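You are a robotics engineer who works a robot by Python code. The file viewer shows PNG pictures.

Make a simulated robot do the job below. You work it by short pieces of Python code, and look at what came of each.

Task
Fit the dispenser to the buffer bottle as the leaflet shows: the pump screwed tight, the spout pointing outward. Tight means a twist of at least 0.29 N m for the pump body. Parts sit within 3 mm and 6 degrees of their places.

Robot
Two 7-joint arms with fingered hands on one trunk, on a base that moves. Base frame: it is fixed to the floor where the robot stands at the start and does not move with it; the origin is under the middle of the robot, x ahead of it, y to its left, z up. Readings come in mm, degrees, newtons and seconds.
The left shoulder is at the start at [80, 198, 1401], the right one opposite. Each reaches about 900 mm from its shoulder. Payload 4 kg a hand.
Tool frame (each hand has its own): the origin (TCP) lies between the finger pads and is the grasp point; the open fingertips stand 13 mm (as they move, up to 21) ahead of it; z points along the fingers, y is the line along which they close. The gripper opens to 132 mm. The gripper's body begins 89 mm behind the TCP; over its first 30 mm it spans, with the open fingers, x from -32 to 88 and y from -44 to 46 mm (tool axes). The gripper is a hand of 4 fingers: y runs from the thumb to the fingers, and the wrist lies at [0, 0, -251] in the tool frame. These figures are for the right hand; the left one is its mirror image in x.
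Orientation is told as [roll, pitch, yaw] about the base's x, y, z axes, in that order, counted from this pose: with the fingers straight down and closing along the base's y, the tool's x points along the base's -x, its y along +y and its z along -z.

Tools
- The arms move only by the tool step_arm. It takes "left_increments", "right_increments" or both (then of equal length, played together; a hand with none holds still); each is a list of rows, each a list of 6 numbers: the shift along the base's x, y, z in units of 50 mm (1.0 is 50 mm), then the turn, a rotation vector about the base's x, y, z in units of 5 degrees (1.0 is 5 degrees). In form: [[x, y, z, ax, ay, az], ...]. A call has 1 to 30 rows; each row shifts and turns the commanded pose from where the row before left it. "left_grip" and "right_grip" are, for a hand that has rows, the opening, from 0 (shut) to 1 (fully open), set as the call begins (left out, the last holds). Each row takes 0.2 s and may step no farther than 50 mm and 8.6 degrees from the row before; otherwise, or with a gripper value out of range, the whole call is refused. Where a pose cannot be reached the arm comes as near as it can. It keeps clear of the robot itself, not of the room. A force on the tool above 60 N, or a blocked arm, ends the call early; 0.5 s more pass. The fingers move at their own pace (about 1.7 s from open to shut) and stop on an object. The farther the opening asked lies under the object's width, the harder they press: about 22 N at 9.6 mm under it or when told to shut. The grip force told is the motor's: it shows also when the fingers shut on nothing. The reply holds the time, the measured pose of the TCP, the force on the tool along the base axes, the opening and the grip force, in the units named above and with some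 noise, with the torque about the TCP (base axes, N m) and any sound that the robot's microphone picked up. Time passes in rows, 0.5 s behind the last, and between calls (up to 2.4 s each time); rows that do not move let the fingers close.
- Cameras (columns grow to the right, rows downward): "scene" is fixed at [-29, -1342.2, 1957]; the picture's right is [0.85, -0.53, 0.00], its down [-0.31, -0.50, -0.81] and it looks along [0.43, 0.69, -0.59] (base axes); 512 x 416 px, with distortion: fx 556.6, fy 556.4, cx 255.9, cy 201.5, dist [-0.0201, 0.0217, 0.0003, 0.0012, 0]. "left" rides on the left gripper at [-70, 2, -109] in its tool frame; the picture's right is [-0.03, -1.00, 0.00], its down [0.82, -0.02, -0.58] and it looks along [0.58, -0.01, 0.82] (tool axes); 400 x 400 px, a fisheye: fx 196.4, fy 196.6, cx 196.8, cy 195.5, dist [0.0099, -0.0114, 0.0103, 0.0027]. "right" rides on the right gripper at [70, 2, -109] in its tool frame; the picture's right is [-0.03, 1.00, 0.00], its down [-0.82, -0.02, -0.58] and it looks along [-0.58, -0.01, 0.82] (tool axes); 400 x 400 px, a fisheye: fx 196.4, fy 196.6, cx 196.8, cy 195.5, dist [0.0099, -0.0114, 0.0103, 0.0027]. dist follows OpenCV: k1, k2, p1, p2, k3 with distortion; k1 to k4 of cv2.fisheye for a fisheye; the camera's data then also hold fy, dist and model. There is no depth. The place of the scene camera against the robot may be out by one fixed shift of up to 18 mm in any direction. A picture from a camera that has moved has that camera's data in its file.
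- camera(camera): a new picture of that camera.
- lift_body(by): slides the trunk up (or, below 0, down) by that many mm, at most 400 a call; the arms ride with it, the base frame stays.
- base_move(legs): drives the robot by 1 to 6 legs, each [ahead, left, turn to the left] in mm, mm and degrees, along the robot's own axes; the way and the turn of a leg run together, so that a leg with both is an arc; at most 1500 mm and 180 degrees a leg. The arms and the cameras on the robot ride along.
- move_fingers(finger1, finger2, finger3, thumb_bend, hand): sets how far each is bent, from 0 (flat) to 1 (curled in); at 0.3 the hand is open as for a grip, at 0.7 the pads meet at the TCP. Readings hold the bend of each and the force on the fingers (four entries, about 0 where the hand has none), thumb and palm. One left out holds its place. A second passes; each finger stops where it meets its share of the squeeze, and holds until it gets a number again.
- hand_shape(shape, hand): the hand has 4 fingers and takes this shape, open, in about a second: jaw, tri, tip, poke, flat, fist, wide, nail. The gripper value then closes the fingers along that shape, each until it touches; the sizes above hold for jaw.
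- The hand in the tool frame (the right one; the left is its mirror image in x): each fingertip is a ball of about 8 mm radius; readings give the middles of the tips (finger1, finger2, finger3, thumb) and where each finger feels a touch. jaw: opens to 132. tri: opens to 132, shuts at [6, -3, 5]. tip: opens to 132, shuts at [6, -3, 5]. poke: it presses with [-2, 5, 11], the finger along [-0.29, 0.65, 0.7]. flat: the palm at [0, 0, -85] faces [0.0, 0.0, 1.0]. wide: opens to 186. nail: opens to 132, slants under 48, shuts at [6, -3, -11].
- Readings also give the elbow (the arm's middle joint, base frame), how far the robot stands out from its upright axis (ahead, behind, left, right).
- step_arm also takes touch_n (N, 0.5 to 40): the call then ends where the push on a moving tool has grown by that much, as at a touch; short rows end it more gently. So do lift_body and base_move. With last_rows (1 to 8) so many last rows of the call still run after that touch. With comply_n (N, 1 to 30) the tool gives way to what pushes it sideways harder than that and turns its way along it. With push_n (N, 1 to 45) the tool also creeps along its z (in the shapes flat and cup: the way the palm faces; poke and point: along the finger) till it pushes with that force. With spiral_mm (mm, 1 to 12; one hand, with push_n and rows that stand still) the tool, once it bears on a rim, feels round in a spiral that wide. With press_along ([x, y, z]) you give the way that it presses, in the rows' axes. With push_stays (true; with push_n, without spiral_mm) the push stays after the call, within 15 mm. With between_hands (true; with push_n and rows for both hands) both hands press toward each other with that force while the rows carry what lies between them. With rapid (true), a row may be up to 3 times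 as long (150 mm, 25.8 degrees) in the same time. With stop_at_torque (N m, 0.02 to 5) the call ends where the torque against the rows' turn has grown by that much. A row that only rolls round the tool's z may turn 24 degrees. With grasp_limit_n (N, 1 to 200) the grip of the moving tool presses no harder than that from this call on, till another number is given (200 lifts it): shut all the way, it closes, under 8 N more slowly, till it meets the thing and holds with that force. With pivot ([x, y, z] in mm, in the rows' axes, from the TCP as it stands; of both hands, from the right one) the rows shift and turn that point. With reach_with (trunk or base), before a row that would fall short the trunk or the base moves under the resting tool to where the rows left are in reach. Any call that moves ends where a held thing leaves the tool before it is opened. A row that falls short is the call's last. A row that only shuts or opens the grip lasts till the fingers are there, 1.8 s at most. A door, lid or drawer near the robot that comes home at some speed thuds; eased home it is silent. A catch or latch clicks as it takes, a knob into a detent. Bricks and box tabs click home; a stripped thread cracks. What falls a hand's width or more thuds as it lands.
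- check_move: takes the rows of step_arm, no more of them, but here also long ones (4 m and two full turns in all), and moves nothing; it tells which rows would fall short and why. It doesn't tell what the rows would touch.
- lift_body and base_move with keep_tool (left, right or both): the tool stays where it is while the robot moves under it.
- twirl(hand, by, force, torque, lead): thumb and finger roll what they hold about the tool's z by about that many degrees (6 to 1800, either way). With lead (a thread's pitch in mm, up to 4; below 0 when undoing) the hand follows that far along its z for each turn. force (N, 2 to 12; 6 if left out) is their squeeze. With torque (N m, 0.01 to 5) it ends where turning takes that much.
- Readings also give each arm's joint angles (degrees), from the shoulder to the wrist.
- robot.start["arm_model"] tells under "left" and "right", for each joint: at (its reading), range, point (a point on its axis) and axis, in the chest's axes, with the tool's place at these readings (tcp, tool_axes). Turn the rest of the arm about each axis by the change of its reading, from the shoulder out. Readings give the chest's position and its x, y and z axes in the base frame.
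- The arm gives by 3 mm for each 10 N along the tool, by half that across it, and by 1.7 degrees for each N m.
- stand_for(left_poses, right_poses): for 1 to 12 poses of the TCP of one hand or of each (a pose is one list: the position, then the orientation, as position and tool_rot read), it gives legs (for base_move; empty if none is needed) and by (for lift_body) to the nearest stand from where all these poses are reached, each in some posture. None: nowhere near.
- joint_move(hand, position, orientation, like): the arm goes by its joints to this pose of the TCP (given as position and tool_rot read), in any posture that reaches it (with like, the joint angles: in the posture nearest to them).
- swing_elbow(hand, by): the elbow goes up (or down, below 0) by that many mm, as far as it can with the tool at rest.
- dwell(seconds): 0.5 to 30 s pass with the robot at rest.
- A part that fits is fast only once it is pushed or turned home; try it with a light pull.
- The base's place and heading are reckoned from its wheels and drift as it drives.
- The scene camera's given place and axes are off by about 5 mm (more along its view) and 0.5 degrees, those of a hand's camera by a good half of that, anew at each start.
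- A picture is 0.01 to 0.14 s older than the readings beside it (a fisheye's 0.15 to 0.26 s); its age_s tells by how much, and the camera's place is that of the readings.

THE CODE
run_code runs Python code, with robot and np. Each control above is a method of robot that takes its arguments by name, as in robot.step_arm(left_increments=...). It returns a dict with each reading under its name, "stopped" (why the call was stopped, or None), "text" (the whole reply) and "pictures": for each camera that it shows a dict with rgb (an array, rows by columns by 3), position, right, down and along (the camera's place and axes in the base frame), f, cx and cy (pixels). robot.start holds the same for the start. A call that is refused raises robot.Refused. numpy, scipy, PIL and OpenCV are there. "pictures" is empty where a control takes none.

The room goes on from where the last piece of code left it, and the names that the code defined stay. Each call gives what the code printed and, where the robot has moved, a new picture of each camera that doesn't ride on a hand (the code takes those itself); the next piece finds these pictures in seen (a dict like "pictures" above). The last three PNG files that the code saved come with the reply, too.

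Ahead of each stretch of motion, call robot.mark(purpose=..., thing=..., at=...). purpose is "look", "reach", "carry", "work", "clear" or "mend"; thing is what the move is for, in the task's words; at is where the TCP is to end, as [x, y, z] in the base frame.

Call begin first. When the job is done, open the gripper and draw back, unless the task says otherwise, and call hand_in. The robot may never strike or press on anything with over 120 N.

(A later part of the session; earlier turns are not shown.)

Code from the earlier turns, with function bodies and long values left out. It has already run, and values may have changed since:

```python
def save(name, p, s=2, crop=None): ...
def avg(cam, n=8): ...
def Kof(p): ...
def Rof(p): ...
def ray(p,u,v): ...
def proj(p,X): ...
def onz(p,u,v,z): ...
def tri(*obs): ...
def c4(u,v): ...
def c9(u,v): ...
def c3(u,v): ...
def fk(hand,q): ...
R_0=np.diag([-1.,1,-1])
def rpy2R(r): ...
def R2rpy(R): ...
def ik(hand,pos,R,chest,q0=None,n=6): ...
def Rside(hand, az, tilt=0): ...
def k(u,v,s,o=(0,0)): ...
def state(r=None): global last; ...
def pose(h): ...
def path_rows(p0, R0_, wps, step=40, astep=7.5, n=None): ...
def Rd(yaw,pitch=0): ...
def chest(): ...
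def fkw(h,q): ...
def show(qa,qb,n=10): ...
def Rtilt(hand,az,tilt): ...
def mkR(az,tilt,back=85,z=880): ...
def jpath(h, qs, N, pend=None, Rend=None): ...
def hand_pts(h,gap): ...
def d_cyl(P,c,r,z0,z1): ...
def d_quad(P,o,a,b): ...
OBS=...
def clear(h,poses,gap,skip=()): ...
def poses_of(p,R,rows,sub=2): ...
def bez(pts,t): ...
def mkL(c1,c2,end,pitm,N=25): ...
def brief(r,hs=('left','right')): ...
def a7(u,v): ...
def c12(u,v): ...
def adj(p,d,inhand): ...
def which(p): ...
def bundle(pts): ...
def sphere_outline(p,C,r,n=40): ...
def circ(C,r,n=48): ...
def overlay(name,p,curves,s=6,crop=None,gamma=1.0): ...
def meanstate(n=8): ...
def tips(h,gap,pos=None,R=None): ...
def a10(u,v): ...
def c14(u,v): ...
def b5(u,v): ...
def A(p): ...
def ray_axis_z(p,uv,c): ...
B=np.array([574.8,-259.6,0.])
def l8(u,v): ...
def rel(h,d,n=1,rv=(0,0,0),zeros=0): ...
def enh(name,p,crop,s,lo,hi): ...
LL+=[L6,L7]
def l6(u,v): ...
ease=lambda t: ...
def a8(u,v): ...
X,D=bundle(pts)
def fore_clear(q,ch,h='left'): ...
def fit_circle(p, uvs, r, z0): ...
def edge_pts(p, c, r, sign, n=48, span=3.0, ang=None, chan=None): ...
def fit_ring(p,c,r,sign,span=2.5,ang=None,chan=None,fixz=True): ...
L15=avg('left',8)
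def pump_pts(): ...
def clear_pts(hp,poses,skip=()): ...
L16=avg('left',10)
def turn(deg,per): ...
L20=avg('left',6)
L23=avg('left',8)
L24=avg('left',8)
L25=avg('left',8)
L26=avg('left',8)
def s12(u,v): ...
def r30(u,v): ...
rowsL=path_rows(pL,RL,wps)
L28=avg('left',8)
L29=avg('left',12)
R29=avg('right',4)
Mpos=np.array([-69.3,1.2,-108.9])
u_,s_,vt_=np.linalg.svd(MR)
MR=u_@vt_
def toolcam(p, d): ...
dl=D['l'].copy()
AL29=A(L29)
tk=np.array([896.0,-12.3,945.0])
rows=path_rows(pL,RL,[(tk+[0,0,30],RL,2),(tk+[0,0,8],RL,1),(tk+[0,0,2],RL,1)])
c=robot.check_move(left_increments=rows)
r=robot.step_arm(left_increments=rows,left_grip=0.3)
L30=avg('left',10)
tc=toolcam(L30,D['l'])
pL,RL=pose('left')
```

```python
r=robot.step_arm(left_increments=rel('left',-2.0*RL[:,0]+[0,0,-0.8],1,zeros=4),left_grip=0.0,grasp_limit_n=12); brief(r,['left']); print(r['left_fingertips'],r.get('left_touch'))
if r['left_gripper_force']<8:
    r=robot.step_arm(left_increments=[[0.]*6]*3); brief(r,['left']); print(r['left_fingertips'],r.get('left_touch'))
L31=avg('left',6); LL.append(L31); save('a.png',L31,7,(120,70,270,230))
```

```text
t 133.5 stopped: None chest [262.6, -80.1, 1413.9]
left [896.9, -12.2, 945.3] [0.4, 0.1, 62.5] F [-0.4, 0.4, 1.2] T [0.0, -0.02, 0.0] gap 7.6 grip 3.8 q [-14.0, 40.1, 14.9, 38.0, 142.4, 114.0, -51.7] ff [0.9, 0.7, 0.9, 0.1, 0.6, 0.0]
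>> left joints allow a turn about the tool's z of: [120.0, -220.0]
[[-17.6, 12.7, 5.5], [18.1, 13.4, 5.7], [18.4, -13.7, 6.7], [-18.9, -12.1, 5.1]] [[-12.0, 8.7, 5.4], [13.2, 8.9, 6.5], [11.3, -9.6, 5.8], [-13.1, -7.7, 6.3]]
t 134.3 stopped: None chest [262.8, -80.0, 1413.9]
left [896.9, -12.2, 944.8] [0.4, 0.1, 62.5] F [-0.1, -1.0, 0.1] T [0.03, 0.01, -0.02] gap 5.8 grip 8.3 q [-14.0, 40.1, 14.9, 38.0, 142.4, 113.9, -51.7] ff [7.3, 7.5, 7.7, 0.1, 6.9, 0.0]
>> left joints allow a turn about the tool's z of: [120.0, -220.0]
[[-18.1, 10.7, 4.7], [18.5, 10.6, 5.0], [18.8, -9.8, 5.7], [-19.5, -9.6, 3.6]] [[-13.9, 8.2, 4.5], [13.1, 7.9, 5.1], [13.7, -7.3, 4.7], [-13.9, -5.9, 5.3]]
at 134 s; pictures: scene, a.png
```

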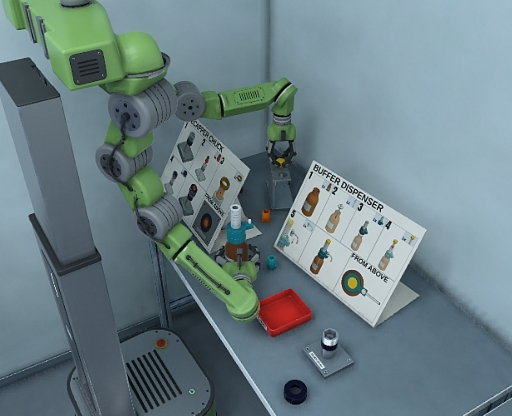

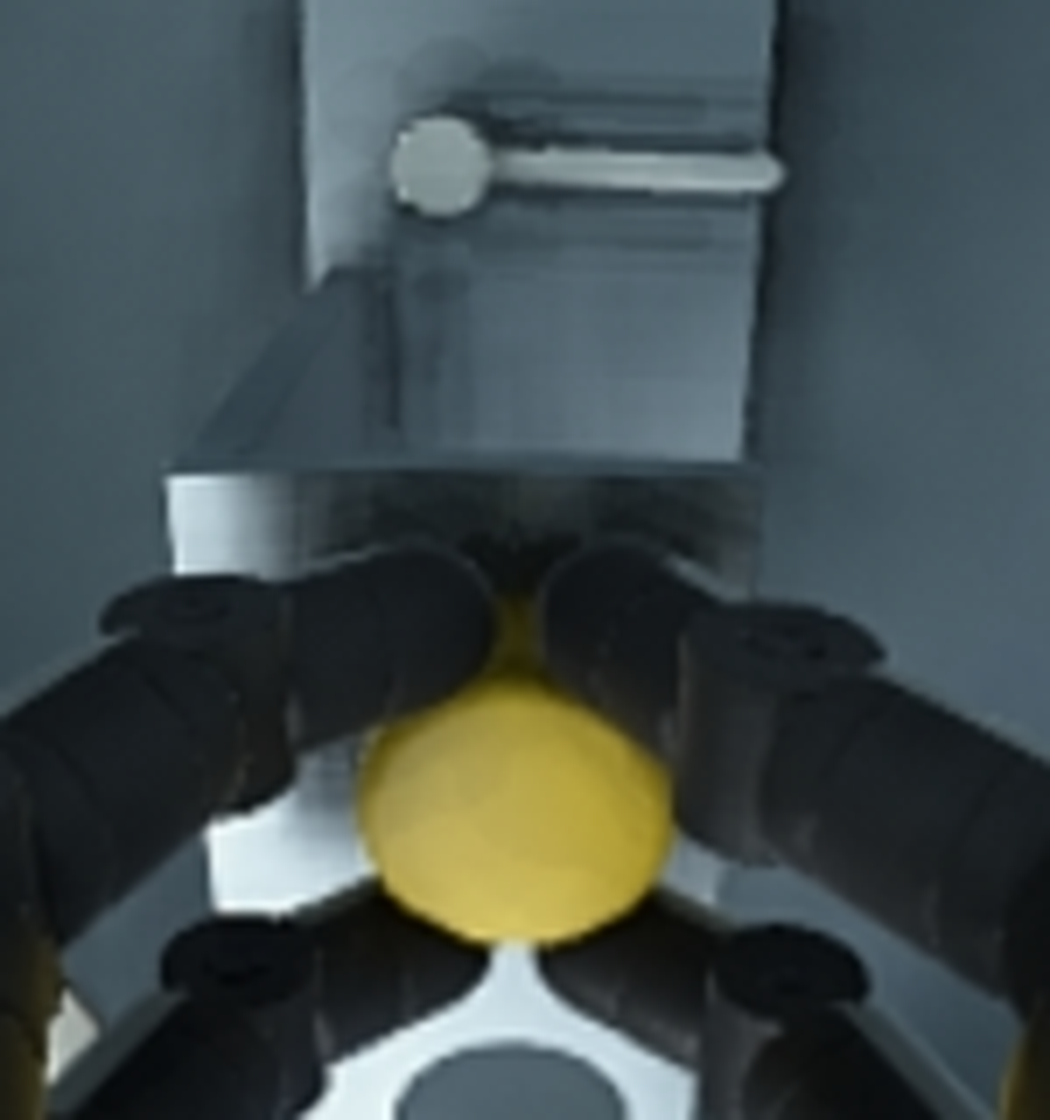

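```python
for z in (1026,1028,1030): print(z,fit_ring(A(L28),[575,-261,z],8.6,+1), fit_ring(A(L25),[575,-261,z+3.1],8.6,+1), fit_ring(A(L23),[575,-261,z+5.4],8.6,+1))
pL,RL=pose('left')
p1=pL+[0,0,80]
endP=np.array([572.5,-259.5,1122])
wps=[(pL+[0,0,12],RL,1),(p1,RL,3)]
N=14
for i in range(1,N+1):
    t=i/N; t=t+0.4*t*(1-t); wps.append((bez([p1,p1+[0,0,110],[790,-190,1165],[640,-262,1135],endP],t),Rd(62.5-80*t),1))
rowsL=path_rows(pL,RL,wps)
print(np.linalg.norm(np.array(rowsL)[:,:3],axis=1).max()*50,np.linalg.norm(np.array(rowsL)[:,3:],axis=1).max()*5, clear('left',poses_of(pL,RL,rowsL),10))
print(clear_pts(np.array([[0,0,z,9] for z in (30,50,72)],float),poses_of(pL,RL,rowsL)))
print([w[0].round().tolist() for w in wps])
try: print(robot.check_move(left_increments=rowsL)['text'][:300])
except Exception as e: print(e)
```

```text
1026 (array([ 571.06, -259.08, 1026.  ]), np.float64(9.57), 0.49) (array([ 576.29, -256.93, 1029.1 ]), np.float64(9.27), 1.34) (array([ 574.96, -258.67, 1031.4 ]), np.float64(8.84), 1.32)
1028 (array([ 572.23, -259.5 , 1028.  ]), np.float64(9.34), 0.46) (array([ 576.14, -260.23, 1031.1 ]), np.float64(8.9), 1.22) (array([ 577.27, -264.24, 1033.4 ]), np.float64(9.94), 1.18)
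1030 (array([ 573.27, -259.79, 1030.  ]), np.float64(9.24), 0.46) (array([ 575.83, -263.43, 1033.1 ]), np.float64(8.42), 1.18) (array([ 575.18, -261.41, 1035.4 ]), np.float64(9.53), 1.17)
45.09682540203274 7.847208066406916 {'table': (127, 0), 'bottle': (164, 36), 'decap': (68, 22), 'buffer': (108, 18), 'chuck': (421, 36), 'tray': (294, 36), 'teal': (273, 34), 'orange': (143, 0), 'rack': (-6, 1)}
{'table': (60, 0), 'bottle': (97, 36), 'decap': (42, 23), 'buffer': (99, 18), 'chuck': (408, 35), 'tray': (243, 36), 'teal': (213, 31), 'orange': (132, 0), 'rack': (-17, 3)}
[[897.0, -12.0, 957.0], [897.0, -12.0, 1025.0], [891.0, -21.0, 1063.0], [875.0, -44.0, 1092.0], [852.0, -73.0, 1113.0], [824.0, -106.0, 1127.0], [793.0, -137.0, 1135.0], [761.0, -167.0, 1140.0], [729.0, -192.0, 1141.0], [698.0, -213.0, 1140.0], [670.0, -230.0, 1137.0], [644.0, -242.0, 1134.0], [621.0, -251.0, 1131.0], [602.0, -256.0, 1128.0], [586.0, -259.0, 1125.0], [572.0, -260.0, 1122.0]]
every row is in reach
left fingertips at the last pose, as now bent (base frame): [[593.0, -255.0, 1119.0], [559.0, -245.0, 1118.0], [553.0, -264.0, 1118.0], [589.0, -274.0, 1119.0]]
at 134 s; pictures: scene
```

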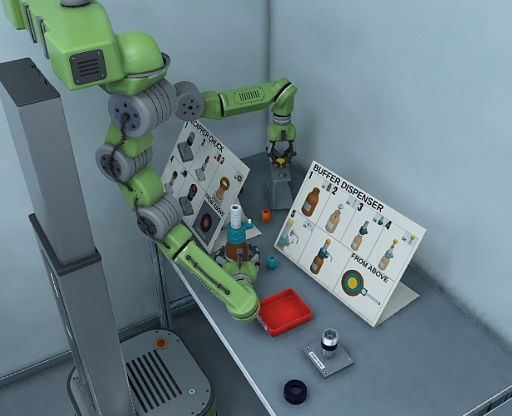

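```python
endP=np.array([572.0,-259.5,1129])
wps=[(pL+[0,0,12],RL,1),(p1,RL,3)]
for i in range(1,N+1):
    t=i/N; t=t+0.4*t*(1-t); wps.append((bez([p1,p1+[0,0,110],[790,-190,1165],[640,-262,1138],endP],t),Rd(62.5-80*t),1))
rowsL=path_rows(pL,RL,wps)
c=robot.check_move(left_increments=rowsL); print(c['text'][:200])
if 'every row' in c['text']:
    robot.mark(purpose='carry',thing='plunger',at=endP.round().tolist())
    r=robot.step_arm(left_increments=rowsL); brief(r); print(r['left_fingertips'],r.get('left_touch'))
    L32=avg('left',12); LL.append(L32); S32=avg('scene',12)
    save('a.png',L32,10,(140,80,250,200)); save('b.png',S32,10,(195,145,285,265))
```

```text
every row is in reach
left fingertips at the last pose, as now bent (base frame): [[593.0, -255.0, 1126.0], [559.0, -245.0, 1125.0], [553.0, -264.0, 1125.0], [588.0, -274.0, 1126.0]]
t 138.4 stopped: None chest [260.8, -79.7, 1412.9]
left [572.5, -258.1, 1129.6] [-0.1, 0.1, -17.6] F [0.2, -0.1, -1.3] T [-0.01, -0.03, 0.03] gap 5.0 grip 11.9 q [-58.9, -5.1, 94.1, 27.4, 111.7, 157.5, -117.5] ff [13.2, 11.9, 12.9, 0.0, 10.4, 0.1]
right [573.8, -261.7, 864.5] [-1.0, 78.3, -118.1] F [-0.4, -0.1, 0.4] T [-0.07, -0.07, 0.02] gap 60.8 grip 22.0 q [60.3, -26.2, 37.7, 47.2, 117.6, -142.8, 16.3] ff [21.0, 20.5, 21.5, 0.0, 20.7, 0.1]
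>> left joints allow a turn about the tool's z of: [50.0, -290.0]
[[-18.1, 10.7, 4.7], [17.8, 8.6, 3.7], [17.6, -8.8, 4.7], [-18.1, -7.9, 4.0]] [[-14.6, 7.0, 6.7], [13.3, 7.7, 5.3], [14.2, -6.3, 6.5], [-15.1, -6.2, 4.0]]
at 138 s; pictures: scene, a.png, b.png
```

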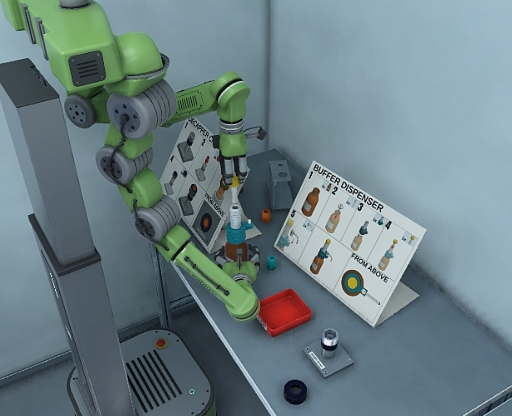

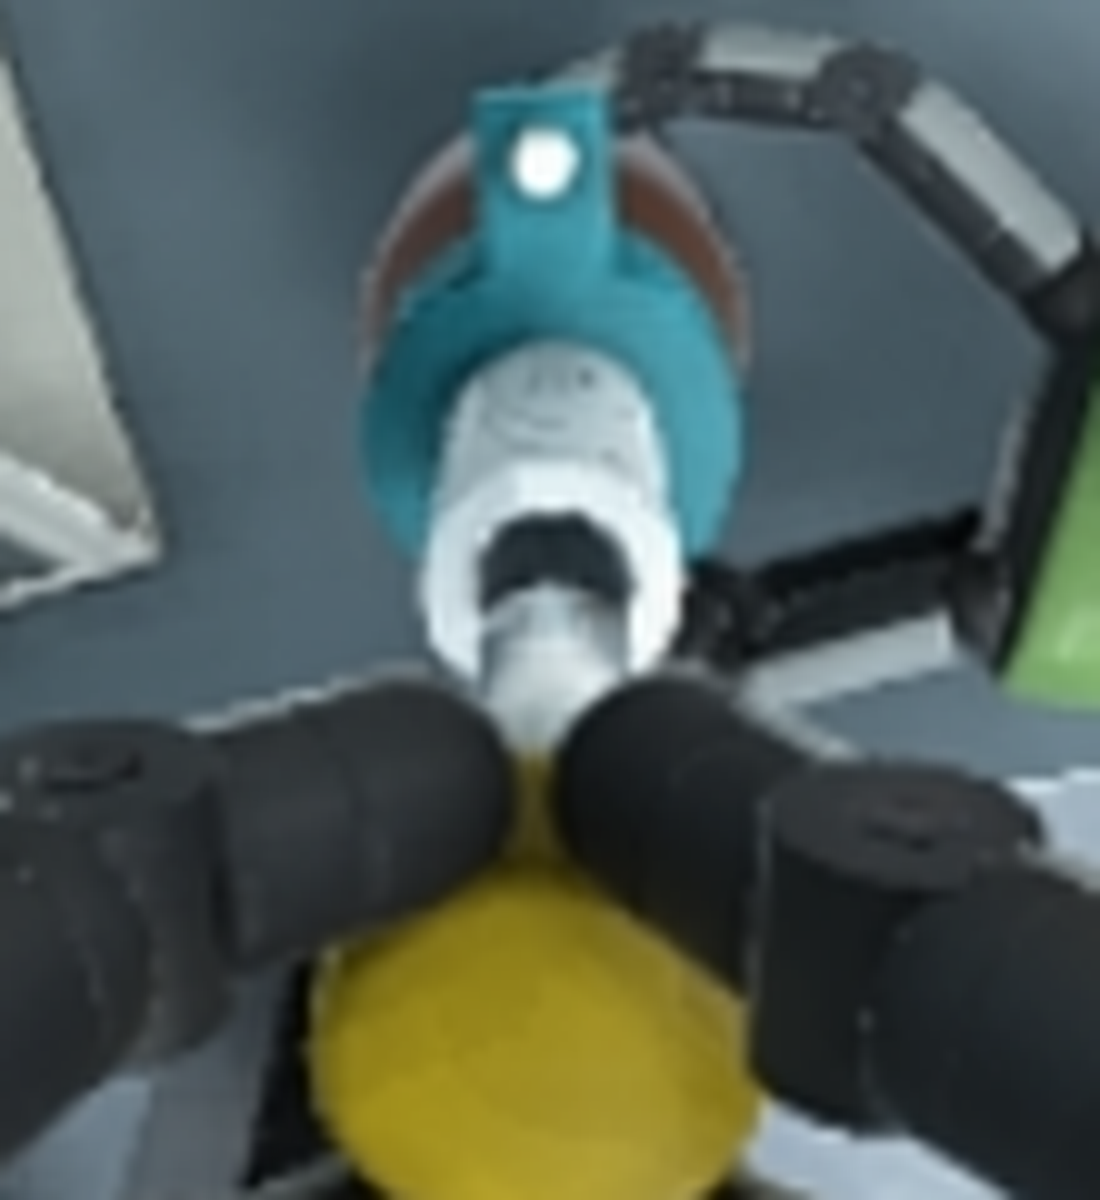

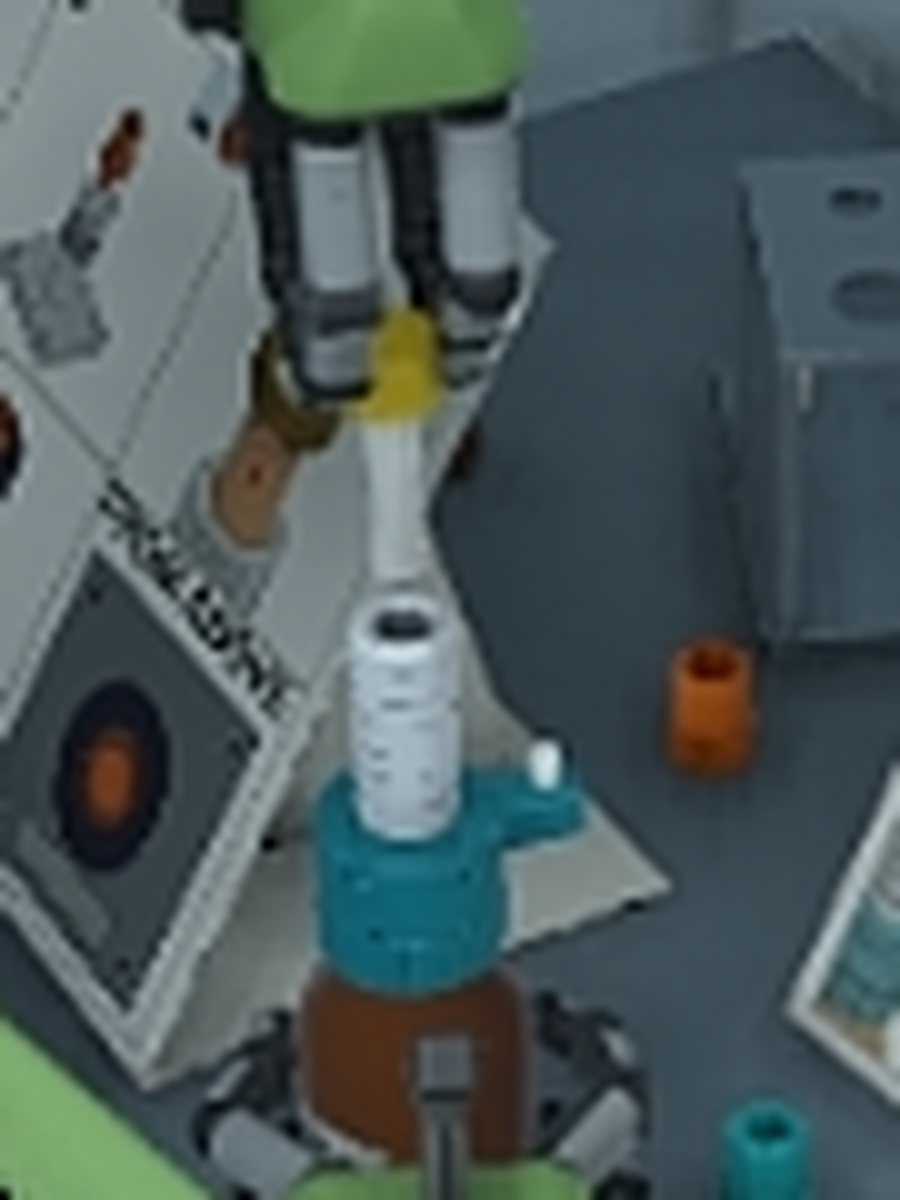

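```python
robot.mark(purpose='carry',thing='plunger',at=[572,-258,1048])
r=robot.step_arm(left_increments=rel('left',[0,0,-15],3)+rel('left',[0,0,-18],6),touch_n=3); brief(r); print(r['left_fingertips'],r.get('left_touch'))
L33=avg('left',12); LL.append(L33); S33=avg('scene',8)
save('a.png',L33,10,(140,80,250,200)); save('b.png',S33,10,(195,145,285,265))
```

```text
t 140.6 stopped: None chest [261.1, -79.7, 1412.9]
left [573.5, -260.5, 1095.8] [0.1, 0.1, -17.4] F [-0.7, 0.6, -1.3] T [0.04, -0.03, 0.01] gap 5.2 grip 11.4 q [-58.7, -6.3, 86.8, 34.1, 115.8, 152.9, -113.6] ff [14.4, 13.2, 13.2, 0.0, 10.7, 0.0]
right [574.0, -261.9, 864.5] [-1.2, 78.3, -118.1] F [0.0, 0.3, -0.4] T [-0.01, -0.04, 0.0] gap 60.8 grip 22.0 q [60.3, -26.2, 37.8, 47.2, 117.6, -142.9, 16.4] ff [21.2, 20.7, 21.4, 0.0, 20.6, 0.0]
>> left joints allow a turn about the tool's z of: [60.0, -290.0]
[[-18.1, 10.7, 4.7], [17.8, 8.6, 3.7], [17.6, -8.8, 4.7], [-18.1, -7.9, 4.0]] [[-14.1, 7.1, 7.8], [13.9, 6.8, 6.7], [13.8, -6.0, 5.9], [-14.7, -5.2, 3.9]]
at 141 s; pictures: scene, a.png, b.png
```

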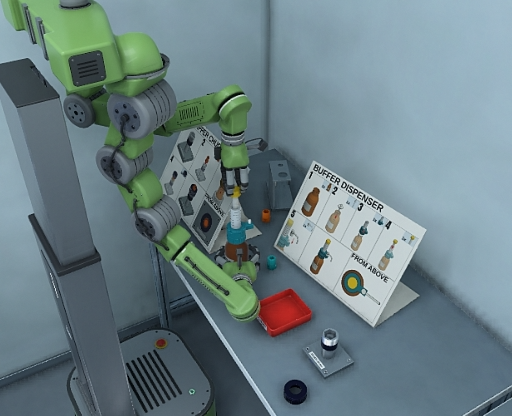

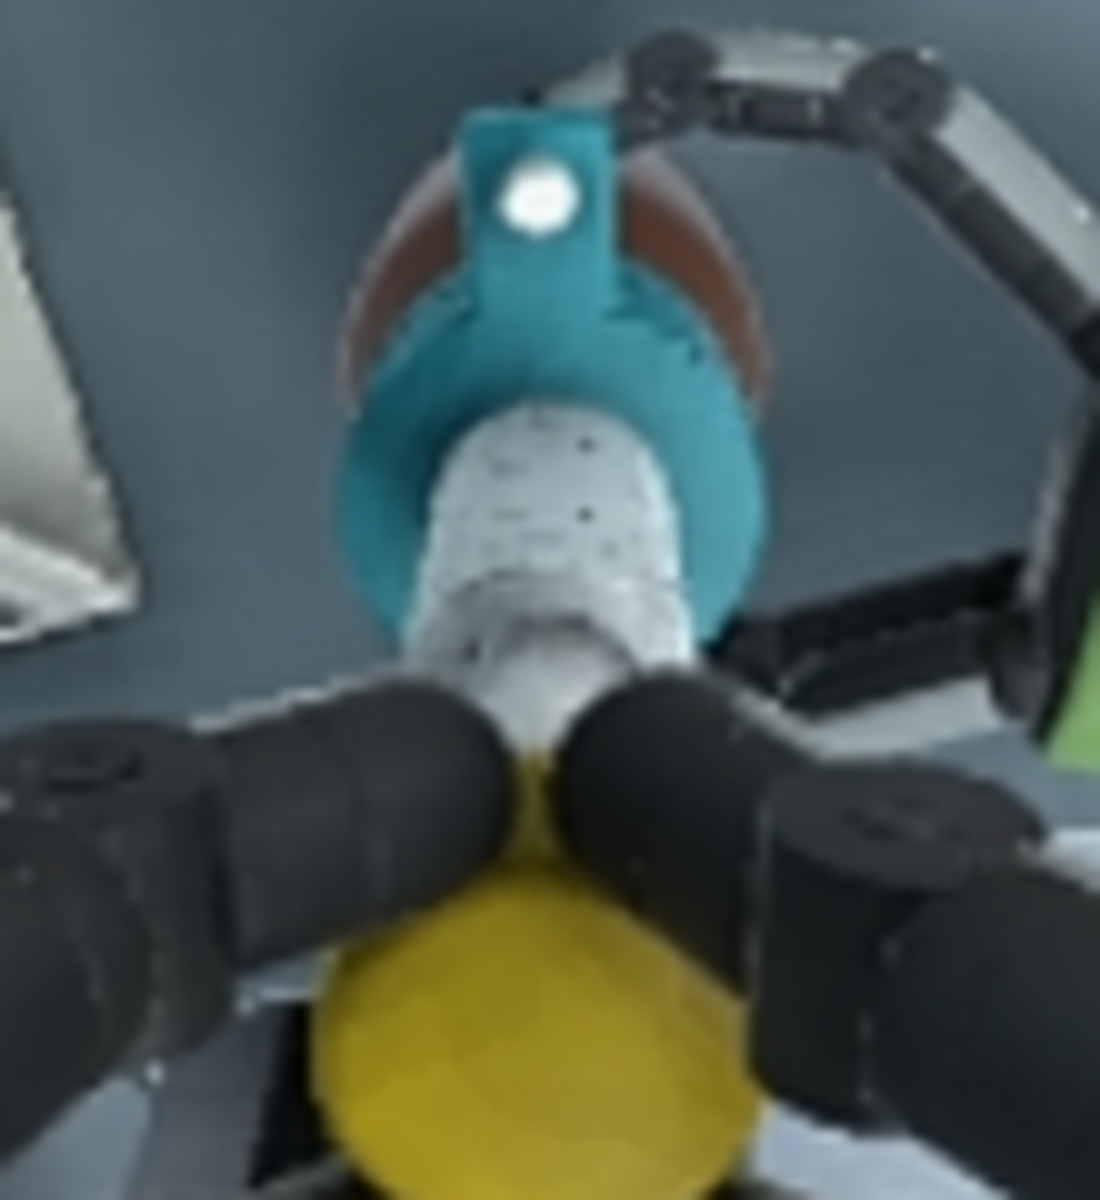

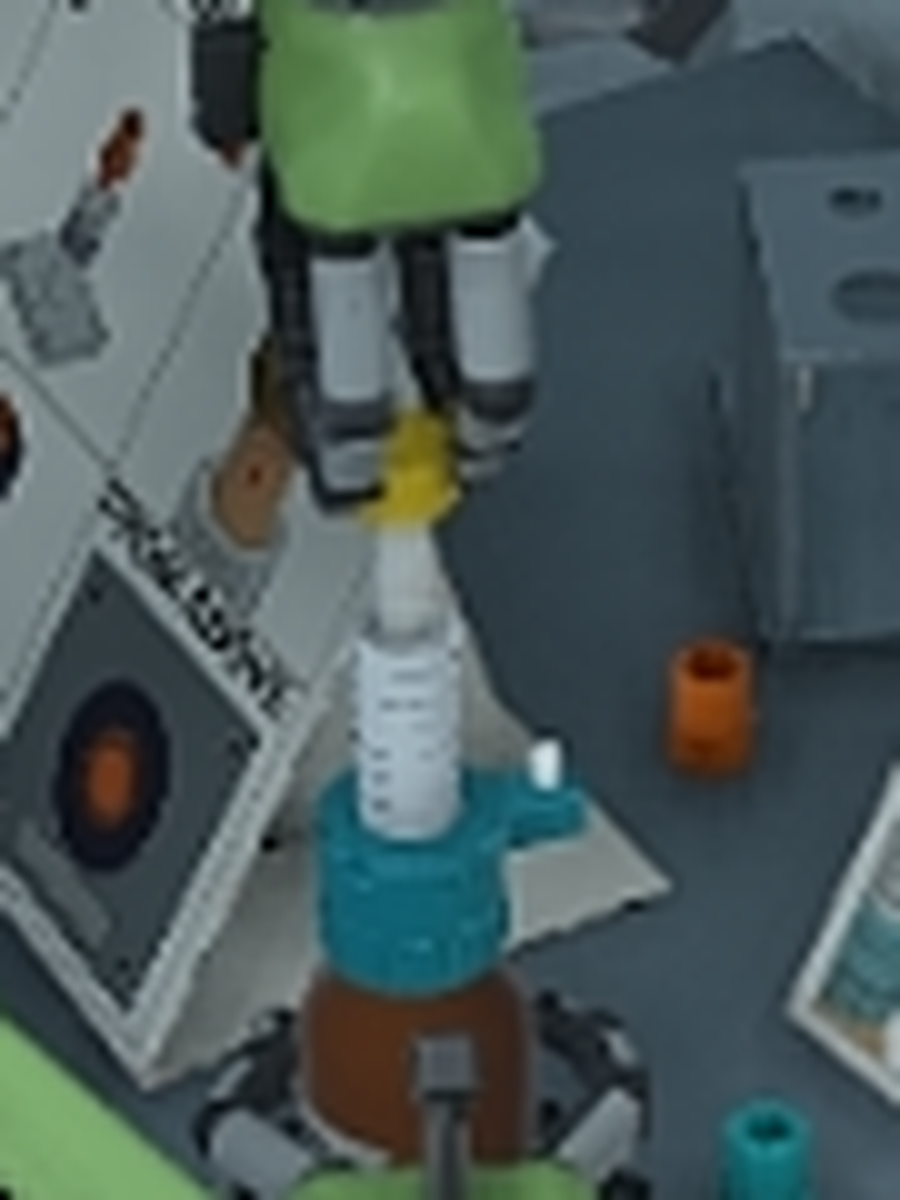

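```python
r=robot.step_arm(left_increments=rel('left',[-0.8,1.0,-35],7)+rel('left',[0,0,-20],10),touch_n=6); brief(r); print(r['left_fingertips'],r.get('left_touch'))
L34=avg('left',12); LL.append(L34); S34=avg('scene',8)
save('a.png',L34,10,(140,80,250,200)); save('b.png',S34,10,(195,145,285,265))
```

```text
t 144.2 stopped: stopped in row 15 (left hand): the force on the tool changed by as much as was asked; the commanded pose now lies on the row's line, as far along as the tool got chest [261.2, -79.8, 1412.8]
left [573.3, -259.3, 1052.5] [0.0, 0.1, -17.4] F [0.6, -0.1, 0.9] T [0.04, -0.01, 0.0] gap 5.1 grip 12.3 q [-58.7, -7.7, 77.9, 41.7, 121.4, 146.1, -107.9] ff [16.8, 14.7, 14.0, 0.0, 11.3, 0.0]
right [573.9, -262.0, 864.4] [-0.9, 78.3, -117.8] F [-0.9, 0.0, -0.5] T [-0.06, -0.07, 0.03] gap 60.8 grip 21.9 q [60.4, -26.3, 37.8, 47.2, 117.6, -142.9, 16.3] ff [20.8, 20.5, 21.4, 0.1, 20.8, 0.1]
>> left joints allow a turn about the tool's z of: [70.0, -290.0]
>> stopped in row 15 (left hand): the force on the tool changed by as much as was asked; the commanded pose now lies on the row's line, as far along as the tool got
[[-18.1, 10.7, 4.7], [18.0, 8.7, 4.1], [17.6, -8.8, 4.7], [-18.7, -6.9, 4.2]] [[-14.1, 6.6, 7.8], [13.6, 5.8, 6.1], [12.7, -7.6, 6.1], [-15.3, -4.8, 3.7]]
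at 144 s; pictures: scene, a.png, b.png
```

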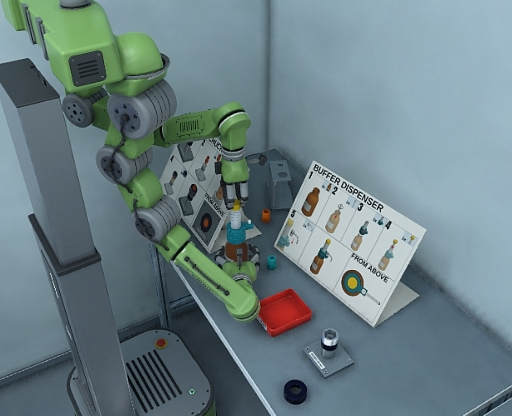

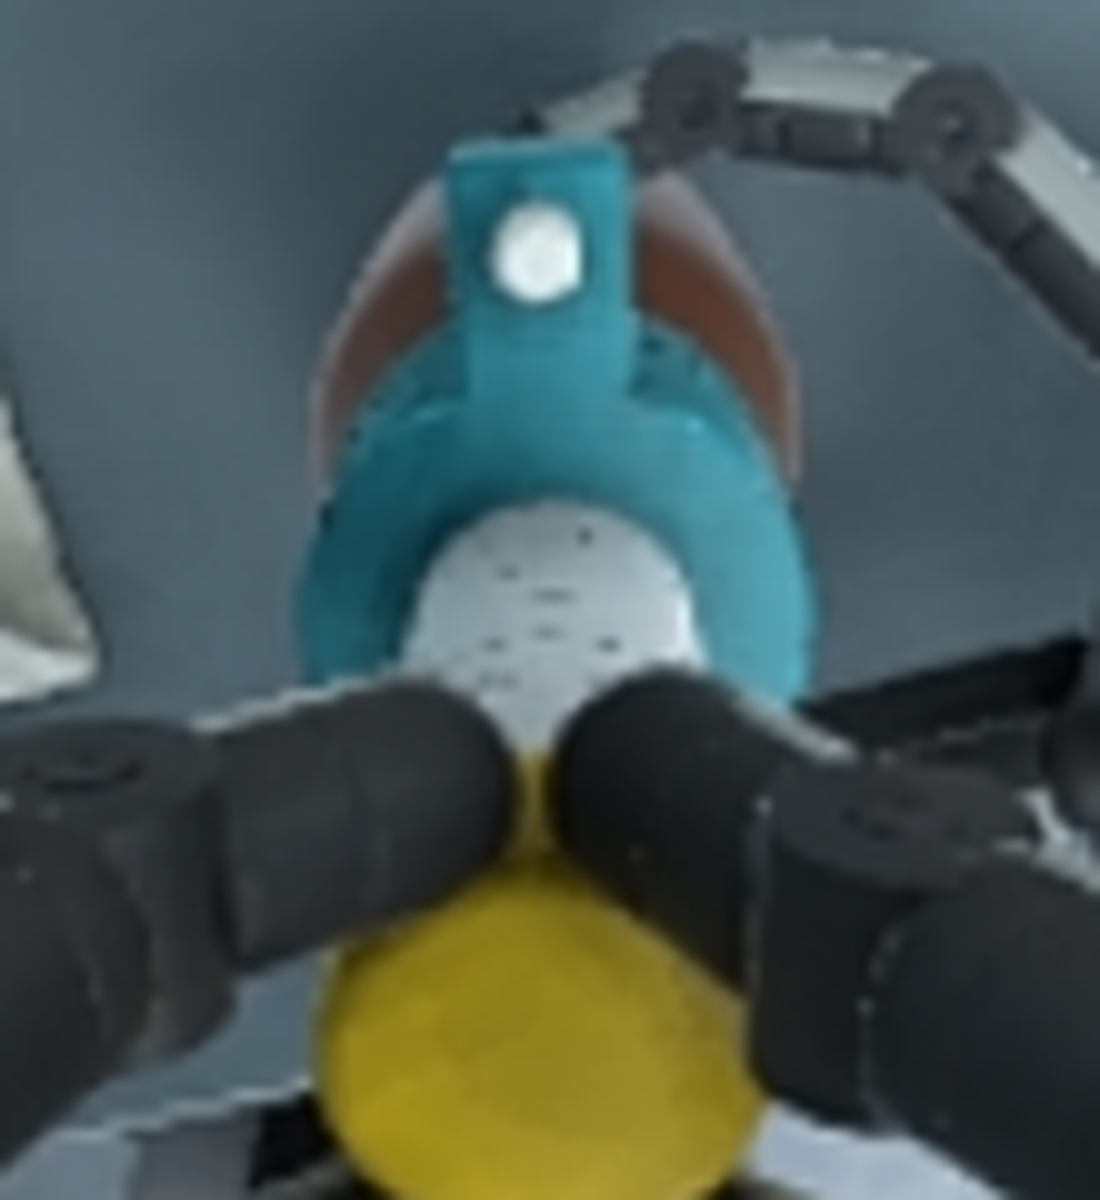

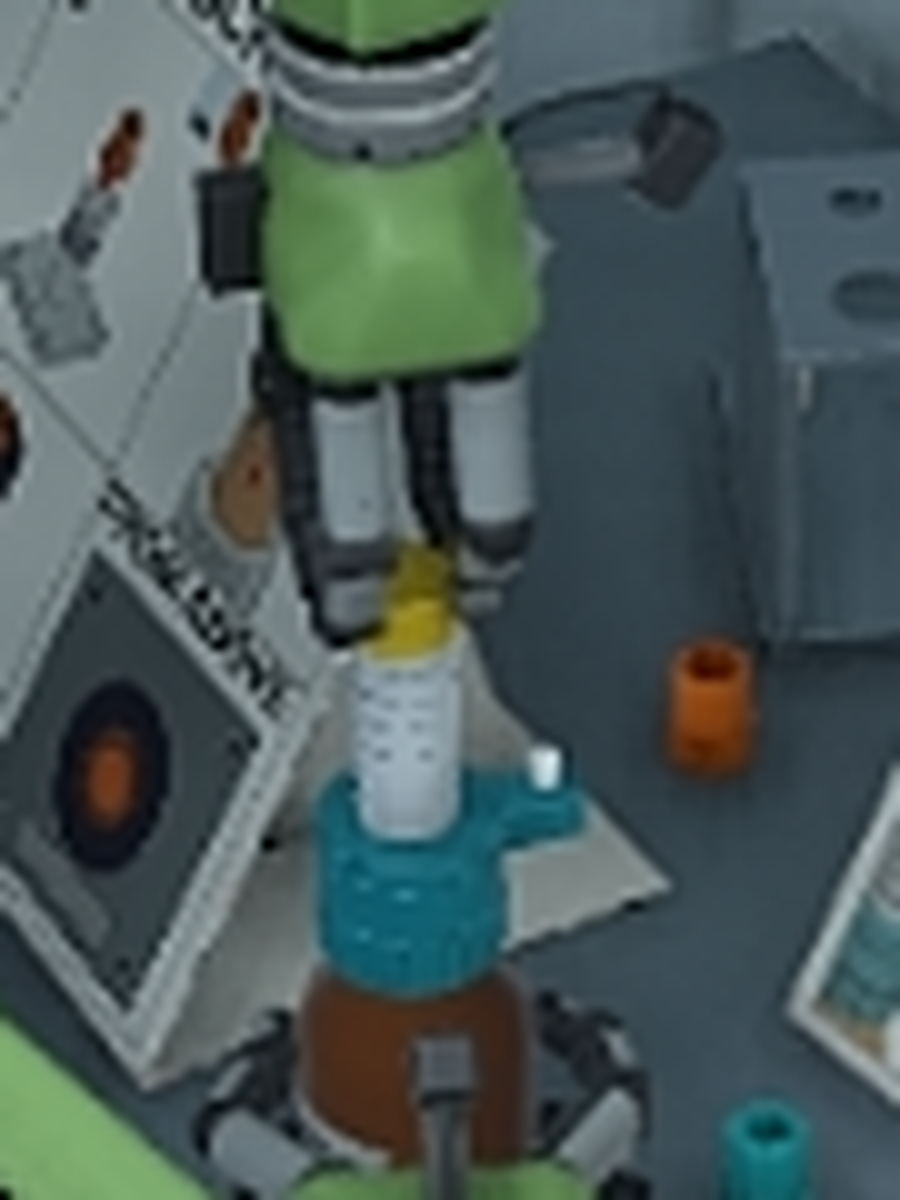

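```python
robot.mark(purpose='work',thing='plunger',at=[573,-259,1050])
r=robot.step_arm(left_increments=rel('left',[0,0,-3],2)); brief(r)
S35=avg('scene',8); save('b.png',S35,10,(195,145,285,265))
for dx in (0,25,45,65):
    t=robot.check_move(right_increments=(rel('right',[-dx,0,0],3) if dx else [[0.]*6]*3)+rel('right',[0,0,150],15))['text']
    print(dx,t[:170].replace('\n',' '))
```

```text
t 145.1 stopped: None chest [260.8, -79.4, 1412.9]
left [572.9, -259.1, 1052.4] [0.0, 0.0, -17.4] F [1.3, 1.0, 2.8] T [0.07, 0.04, -0.01] gap 5.2 grip 11.9 q [-58.8, -7.7, 77.8, 41.9, 121.5, 146.0, -107.7] ff [17.2, 15.3, 14.2, 0.1, 11.7, 0.0]
right [572.6, -260.8, 863.5] [-1.4, 78.3, -118.4] F [-1.3, 0.0, 0.5] T [0.0, -0.03, -0.07] gap 61.3 grip 22.6 q [60.4, -26.2, 37.8, 47.1, 117.6, -142.9, 16.4] ff [20.4, 20.8, 21.2, 0.0, 21.1, 0.0]
>> left joints allow a turn about the tool's z of: [70.0, -290.0]
0 every row is in reach right fingertips at the last pose, as now bent (base frame): [[611.0, -271.0, 1030.0], [608.0, -277.0, 995.0], [539.0, -243.0, 995.0], [543.0, -236.
25 right hand would fall short: row 18 (row 18: joint 2, 3, 6 at its end (1 is at the shoulder); short by 7.0 mm and 0.0 degrees; the last pose is in reach with the trunk mo
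45 right hand would fall short: row 15, 16, 17, 18 (row 15: joint 3, 6 at its end (1 is at the shoulder); short by 8.0 mm and 0.0 degrees; the last pose is in reach with the
65 right hand would fall short: row 13, 14, 15, 16, 17, 18 (row 13: joint 3, 6 at its end (1 is at the shoulder); short by 12.0 mm and 0.0 degrees; the last pose is in reach
at 145 s; pictures: scene, b.png
```

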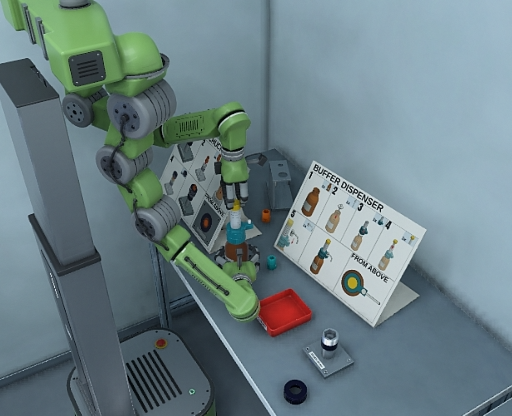

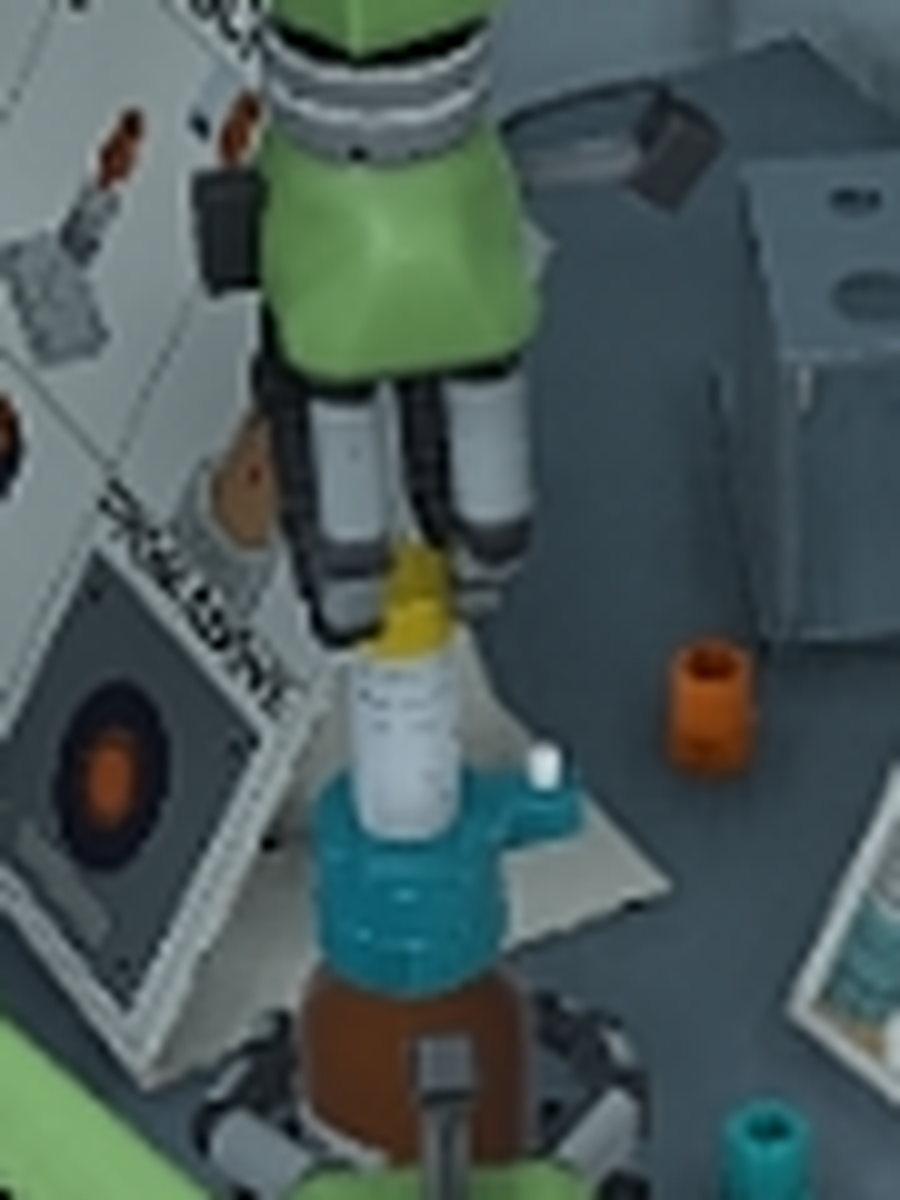

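```python
def a10b(u,v): return k(u,v,10,(140,80))
# pin and barrel from the pictures taken at the pump
obs=[(A(L32),*a10b(545,165)),(A(L33),*a10b(539,199)),(A(L34),*a10b(538,256))]
for z in (974,977,980): print(z,[onz(p,u,v,z) for p,u,v in obs], onz(A(L28),*k(516,341,5,(90,40)),z))
print('pin scene',tri(obs[2],(A(S32),*k(545,748,10,(195,145)))),'barrel scene',tri((A(L32),*a10b(553,590)),(A(S32),*k(402,623,10,(195,145)))))
for p in (L32,L33,L34):
    print(fit_ring(A(p),[573,-259,966],26,-1,ang=np.radians(np.r_[np.linspace(50,95,10),np.linspace(-130,-85,10)]),chan=[-1,0.5,0.5]))
pR,RR=pose('right'); print(pR)
uh=np.array([np.cos(np.radians(-27.1)),np.sin(np.radians(-27.1)),0]); vh=np.array([-uh[1],uh[0],0])
Hd=np.array([907.2,39.3,0.])
def d_box(P,o,lo,hi):
    q=np.stack([(P-o)@uh,(P-o)@vh,P[:,2]],1); d=np.maximum(np.array(lo)-q,q-np.array(hi))
    return np.where((d>0).any(1),np.linalg.norm(np.maximum(d,0),axis=1),d.max(1))
OBS['rack']=lambda P:np.minimum(d_box(P,Hd,[-21.5,-142,922],[39,-21.5,928]),d_box(P,Hd,[-21.5,-142,803],[-15,-21.5,928]))
OBS['foot']=lambda P:d_box(P,Hd,[-25,-142,800],[55,35,810])
OBS['wall']=lambda P:np.minimum(1062-P[:,0],380-P[:,1])
OBS['brown']=lambda P:d_cyl(P,[787,72],15,800,843)
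OBS['bottle']=lambda P: np.minimum(d_cyl(P,B,33,800,966),d_cyl(P,B,15.5,800,1053))
B=np.array([573.3,-259.3,0])
def hand_pts2(rnear,rfar):
    pts=[]
    for x,r_ in ((-18,rnear),(18,rfar)):
        kn=np.interp(r_,[5,38,74],[48,62,78]); dj=np.interp(r_,[5,38,74],[23,52,79])
        zk=np.interp(r_,[5,38,74],[-32,-36,-42]); zd=np.interp(r_,[5,38,74],[-10,-14,-18])
        ch=np.array([[r_,5,8.5],[dj,zd,10],[kn,zk,11],[36,-85,11]])
        for s in (-1,1):
            for i in range(3):
                for t in np.linspace(0,1,5): y,z,rr=ch[i]*(1-t)+ch[i+1]*t; pts.append([x,s*y,z,rr])
    for z in (-92,-100,-110,-120,-135):
        for x in (-32,0,32):
            for y in np.linspace(-43,43,9): pts.append([x,y,z,3])
    pts+=[[-70,0,-112,22],[42,0,-135,14],[0,0,-170,40],[0,0,-210,42],[0,0,-251,48]]
    return np.array(pts,float)
Rs=Rd(37,13); pinch=np.array([18,0,5.])
gS=Hd+[0,0,825.5]-Rs@pinch; print('grasp',gS,'wrist',gS-251*Rs[:,2])
print(clear_pts(hand_pts2(74,74),[(gS,Rs)])); print(clear_pts(hand_pts2(74,13),[(gS,Rs),(gS+[0,0,15],Rs)]))
for ch in ([261,-80,1290],[316,-80,1383],[326,-80,1413],[326,-80,1383],[326,-80,1360]):
    e,q=ik('left',gS,Rs,np.array(ch,float),q0=np.array([-5,50,0,20,150,90,-50.]),n=1)[0]; print(ch,e,q,fore_clear(q,np.array(ch,float)))
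```

```text
974 [array([ 612.26, -268.63,  974.  ]), array([ 615.6 , -269.51,  974.  ]), array([ 613.63, -268.13,  974.  ])] [ 614.75 -269.54  974.  ]
977 [array([ 612.58, -268.76,  977.  ]), array([ 615.97, -269.66,  977.  ]), array([ 614.08, -268.31,  977.  ])] [ 615.23 -269.72  977.  ]
980 [array([ 612.9 , -268.88,  980.  ]), array([ 616.34, -269.8 ,  980.  ]), array([ 614.53, -268.49,  980.  ])] [ 615.72 -269.89  980.  ]
pin scene (array([ 614.1, -268.2,  978.7]), [0.3, 0.3]) barrel scene (array([ 573.4, -259. , 1034.3]), [0.2, 0.2])
(array([ 572.64, -258.2 ,  966.  ]), np.float64(27.03), 0.54)
(array([ 575.65, -259.54,  966.  ]), np.float64(27.12), 0.29)
(array([ 574.03, -258.45,  966.  ]), np.float64(27.47), 0.28)
[ 572.6 -260.8  863.5]
grasp [922.11  50.53 826.32] wrist [ 967.2    84.51 1070.89]
{'table': (5, 0), 'bottle': (406, 0), 'decap': (219, 0), 'buffer': (257, 0), 'chuck': (710, 0), 'tray': (495, 0), 'teal': (382, 0), 'orange': (173, 0), 'rack': (8, 0), 'foot': (11, 0), 'wall': (43, 0), 'brown': (57, 0)}
{'table': (5, 0), 'bottle': (406, 1), 'decap': (213, 1), 'buffer': (253, 1), 'chuck': (725, 1), 'tray': (507, 0), 'teal': (392, 0), 'orange': (171, 1), 'rack': (8, 0), 'foot': (7, 0), 'wall': (43, 0), 'brown': (73, 0)}
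[261, -80, 1290] 11.8 [ -3.  71. -12.  19. 156. 102. -83.] (26, array([ 661.,  101., 1180.]))
[316, -80, 1383] 3.9 [ -3.  61. -12.  19. 161.  92. -80.] (62, array([ 692.,  102., 1219.]))
[326, -80, 1413] 8.1 [ -3.  58. -12.  19. 163.  88. -78.] (72, array([ 693.,  103., 1234.]))
[326, -80, 1383] 0.0 [ -3.  53.   2.  15. 160.  95. -81.] (62, array([ 697.,  102., 1216.]))
[326, -80, 1360] 0.0 [ -3.  43.  16.  17. 156. 104. -84.] (31, array([ 681.,  103., 1182.]))
at 145 s; pictures: none, as the robot has not moved
```

```python
pL,RL=pose('left'); pR0=pR.copy(); pinrel=np.array([613.9,-268.3,978])-np.array([573.7,-261.8,864.4])
bh=np.array([np.cos(np.radians(37)),np.sin(np.radians(37)),0])
P1=gS-175*Rs[:,2]+10*bh; print(P1)
endS=P1+[-66,0,0]
p1=pL+[0,0,35]
wps=[(pL,RL,2),(p1,RL,1)]
N=15
for i in range(1,N+1):
    t=i/N; t=t+0.3*t*(1-t); wps.append((bez([p1,p1+[15,0,70],[720,-200,1180],[860,20,1150],endS],t),Rd(-17.4+54.4*t,13*t),1))
rowsL=path_rows(pL,RL,wps)
print(np.linalg.norm(np.array(rowsL)[:,:3],axis=1).max()*50,np.linalg.norm(np.array(rowsL)[:,3:],axis=1).max()*5)
ps=poses_of(pL,RL,rowsL)
print(clear_pts(hand_pts2(74,74),ps+[(ps[-1][0]+[66,0,0],ps[-1][1]),(ps[-1][0]+[66,0,-40],ps[-1][1])]))
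c=robot.check_move(left_increments=rowsL); print(c['text'][:300])
print(robot.check_move(right_increments=rel('right',[-66,0,0],3)+rel('right',[0,0,60],3))['text'][:100])
```

```text
[961.53  80.24 996.84]
44.22333180183703 4.772771633809344
{'table': (135, 38), 'bottle': (52, 4), 'decap': (60, 4), 'buffer': (101, 23), 'chuck': (339, 4), 'tray': (210, 4), 'teal': (214, 4), 'orange': (223, 36), 'rack': (57, 38), 'foot': (138, 38), 'wall': (4, 38), 'brown': (151, 38)}
every row is in reach
left fingertips at the last pose, as now bent (base frame): [[902.0, 99.0, 985.0], [875.0, 76.0, 993.0], [885.0, 62.0, 992.0], [913.0, 86.0, 985.0]]
every row is in reach
right fingertips at the last pose, as now bent (base frame): [[545.0, -271.0,
at 145 s; pictures: scene
```

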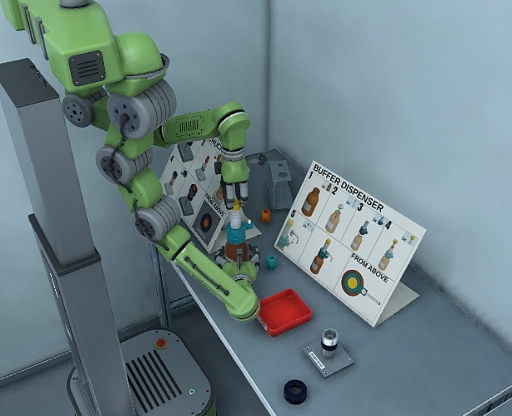

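```python
P1=gS+[0,32,165]; endS=P1+[-66,0,0]
wps=[(pL,RL,2),(p1,RL,1)]
for i in range(1,N+1):
    t=i/N; t=t+0.3*t*(1-t); wps.append((bez([p1,p1+[15,0,70],[720,-200,1180],[840,30,1150],endS],t),Rd(-17.4+54.4*t,13*t),1))
rowsL=path_rows(pL,RL,wps)
ps=poses_of(pL,RL,rowsL)
P2=gS+[2,10,30]
extra=[(endS+(P1-endS)*t,Rs) for t in (0.5,1)]+[(P1+[0,0,-35]+(P2-P1-[0,0,-35])*t,Rs) for t in np.linspace(0,1,12)]+[(P2+(gS-P2)*t,Rs) for t in np.linspace(0,1,5)]
cl=clear_pts(hand_pts2(74,74),ps+extra); print(cl,len(ps))
c=robot.check_move(left_increments=rowsL); print(c['text'][:100])
if 'every row' in c['text'] and min(v[0] for v in cl.values())>=4:
    robot.mark(purpose='clear',thing='plunger',at=p1.round().tolist())
    r=robot.step_arm(left_increments=rowsL[:3],left_grip=1.0,grasp_limit_n=200); state(r)
    L36=avg('left',8); LL.append(L36)
    robot.mark(purpose='reach',thing='spout',at=P1.round().tolist())
    r=robot.step_arm(left_increments=rowsL[3:]); brief(r)
    r=robot.base_move(legs=[[66,0,0]],keep_tool='right'); brief(r); print(r['robot x, y, heading'],r['trunk travel left (down, up)'])
    L37=avg('left',12); LL.append(L37); S37=avg('scene',8)
    save('l.png',L37,3); save('b.png',S37,10,(195,145,285,265))
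```

```text
{'table': (5, 55), 'bottle': (52, 4), 'decap': (60, 4), 'buffer': (111, 23), 'chuck': (339, 4), 'tray': (210, 4), 'teal': (214, 4), 'orange': (173, 55), 'rack': (8, 55), 'foot': (11, 55), 'wall': (41, 49), 'brown': (57, 55)} 37
every row is in reach
left fingertips at the last pose, as now bent (base frame): [[863.0, 101.0, 98
t 151.5 stopped: None chest [263.6, -78.2, 1410.9]
left [859.2, 81.5, 987.8] [-0.4, 12.8, 37.0] F [0.5, -0.1, 0.1] T [0.01, 0.0, 0.01] gap 131.7 grip 0.1 q [-1.0, 30.5, 38.0, 27.4, 138.6, 134.0, -100.7] ff [0.0, 0.0, 0.0, 0.0, 0.1, 0.0]
right [573.9, -260.1, 863.0] [-1.7, 78.3, -118.6] F [0.4, -0.7, 1.3] T [-0.01, 0.02, 0.01] gap 61.0 grip 22.5 q [60.5, -26.5, 38.1, 47.2, 117.8, -143.3, 16.7] ff [20.8, 20.9, 20.9, 0.0, 20.7, 0.1]
>> left joints allow a turn about the tool's z of: [80.0, -280.0]
t 154.0 stopped: None chest [327.8, -78.9, 1412.0]
left [924.4, 80.1, 987.7] [-0.2, 12.9, 36.9] F [0.9, -0.4, 0.4] T [0.0, -0.01, -0.02] gap 131.7 grip 0.0 q [-1.0, 30.6, 37.9, 27.4, 138.6, 133.9, -100.7] ff [0.0, 0.0, 0.0, 0.0, 0.0, 0.0]
right [573.3, -261.2, 863.9] [-1.7, 78.3, -118.6] F [-1.4, 1.0, -0.1] T [0.0, 0.02, 0.01] gap 61.1 grip 21.9 q [76.2, -35.1, 52.1, 36.9, 122.8, -165.3, 23.1] ff [20.6, 20.7, 21.0, 0.1, 20.9, 0.1]
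[323.8, -76.4, 0.7] [-821.0, 19.0]
at 154 s; pictures: scene, l.png, b.png
```

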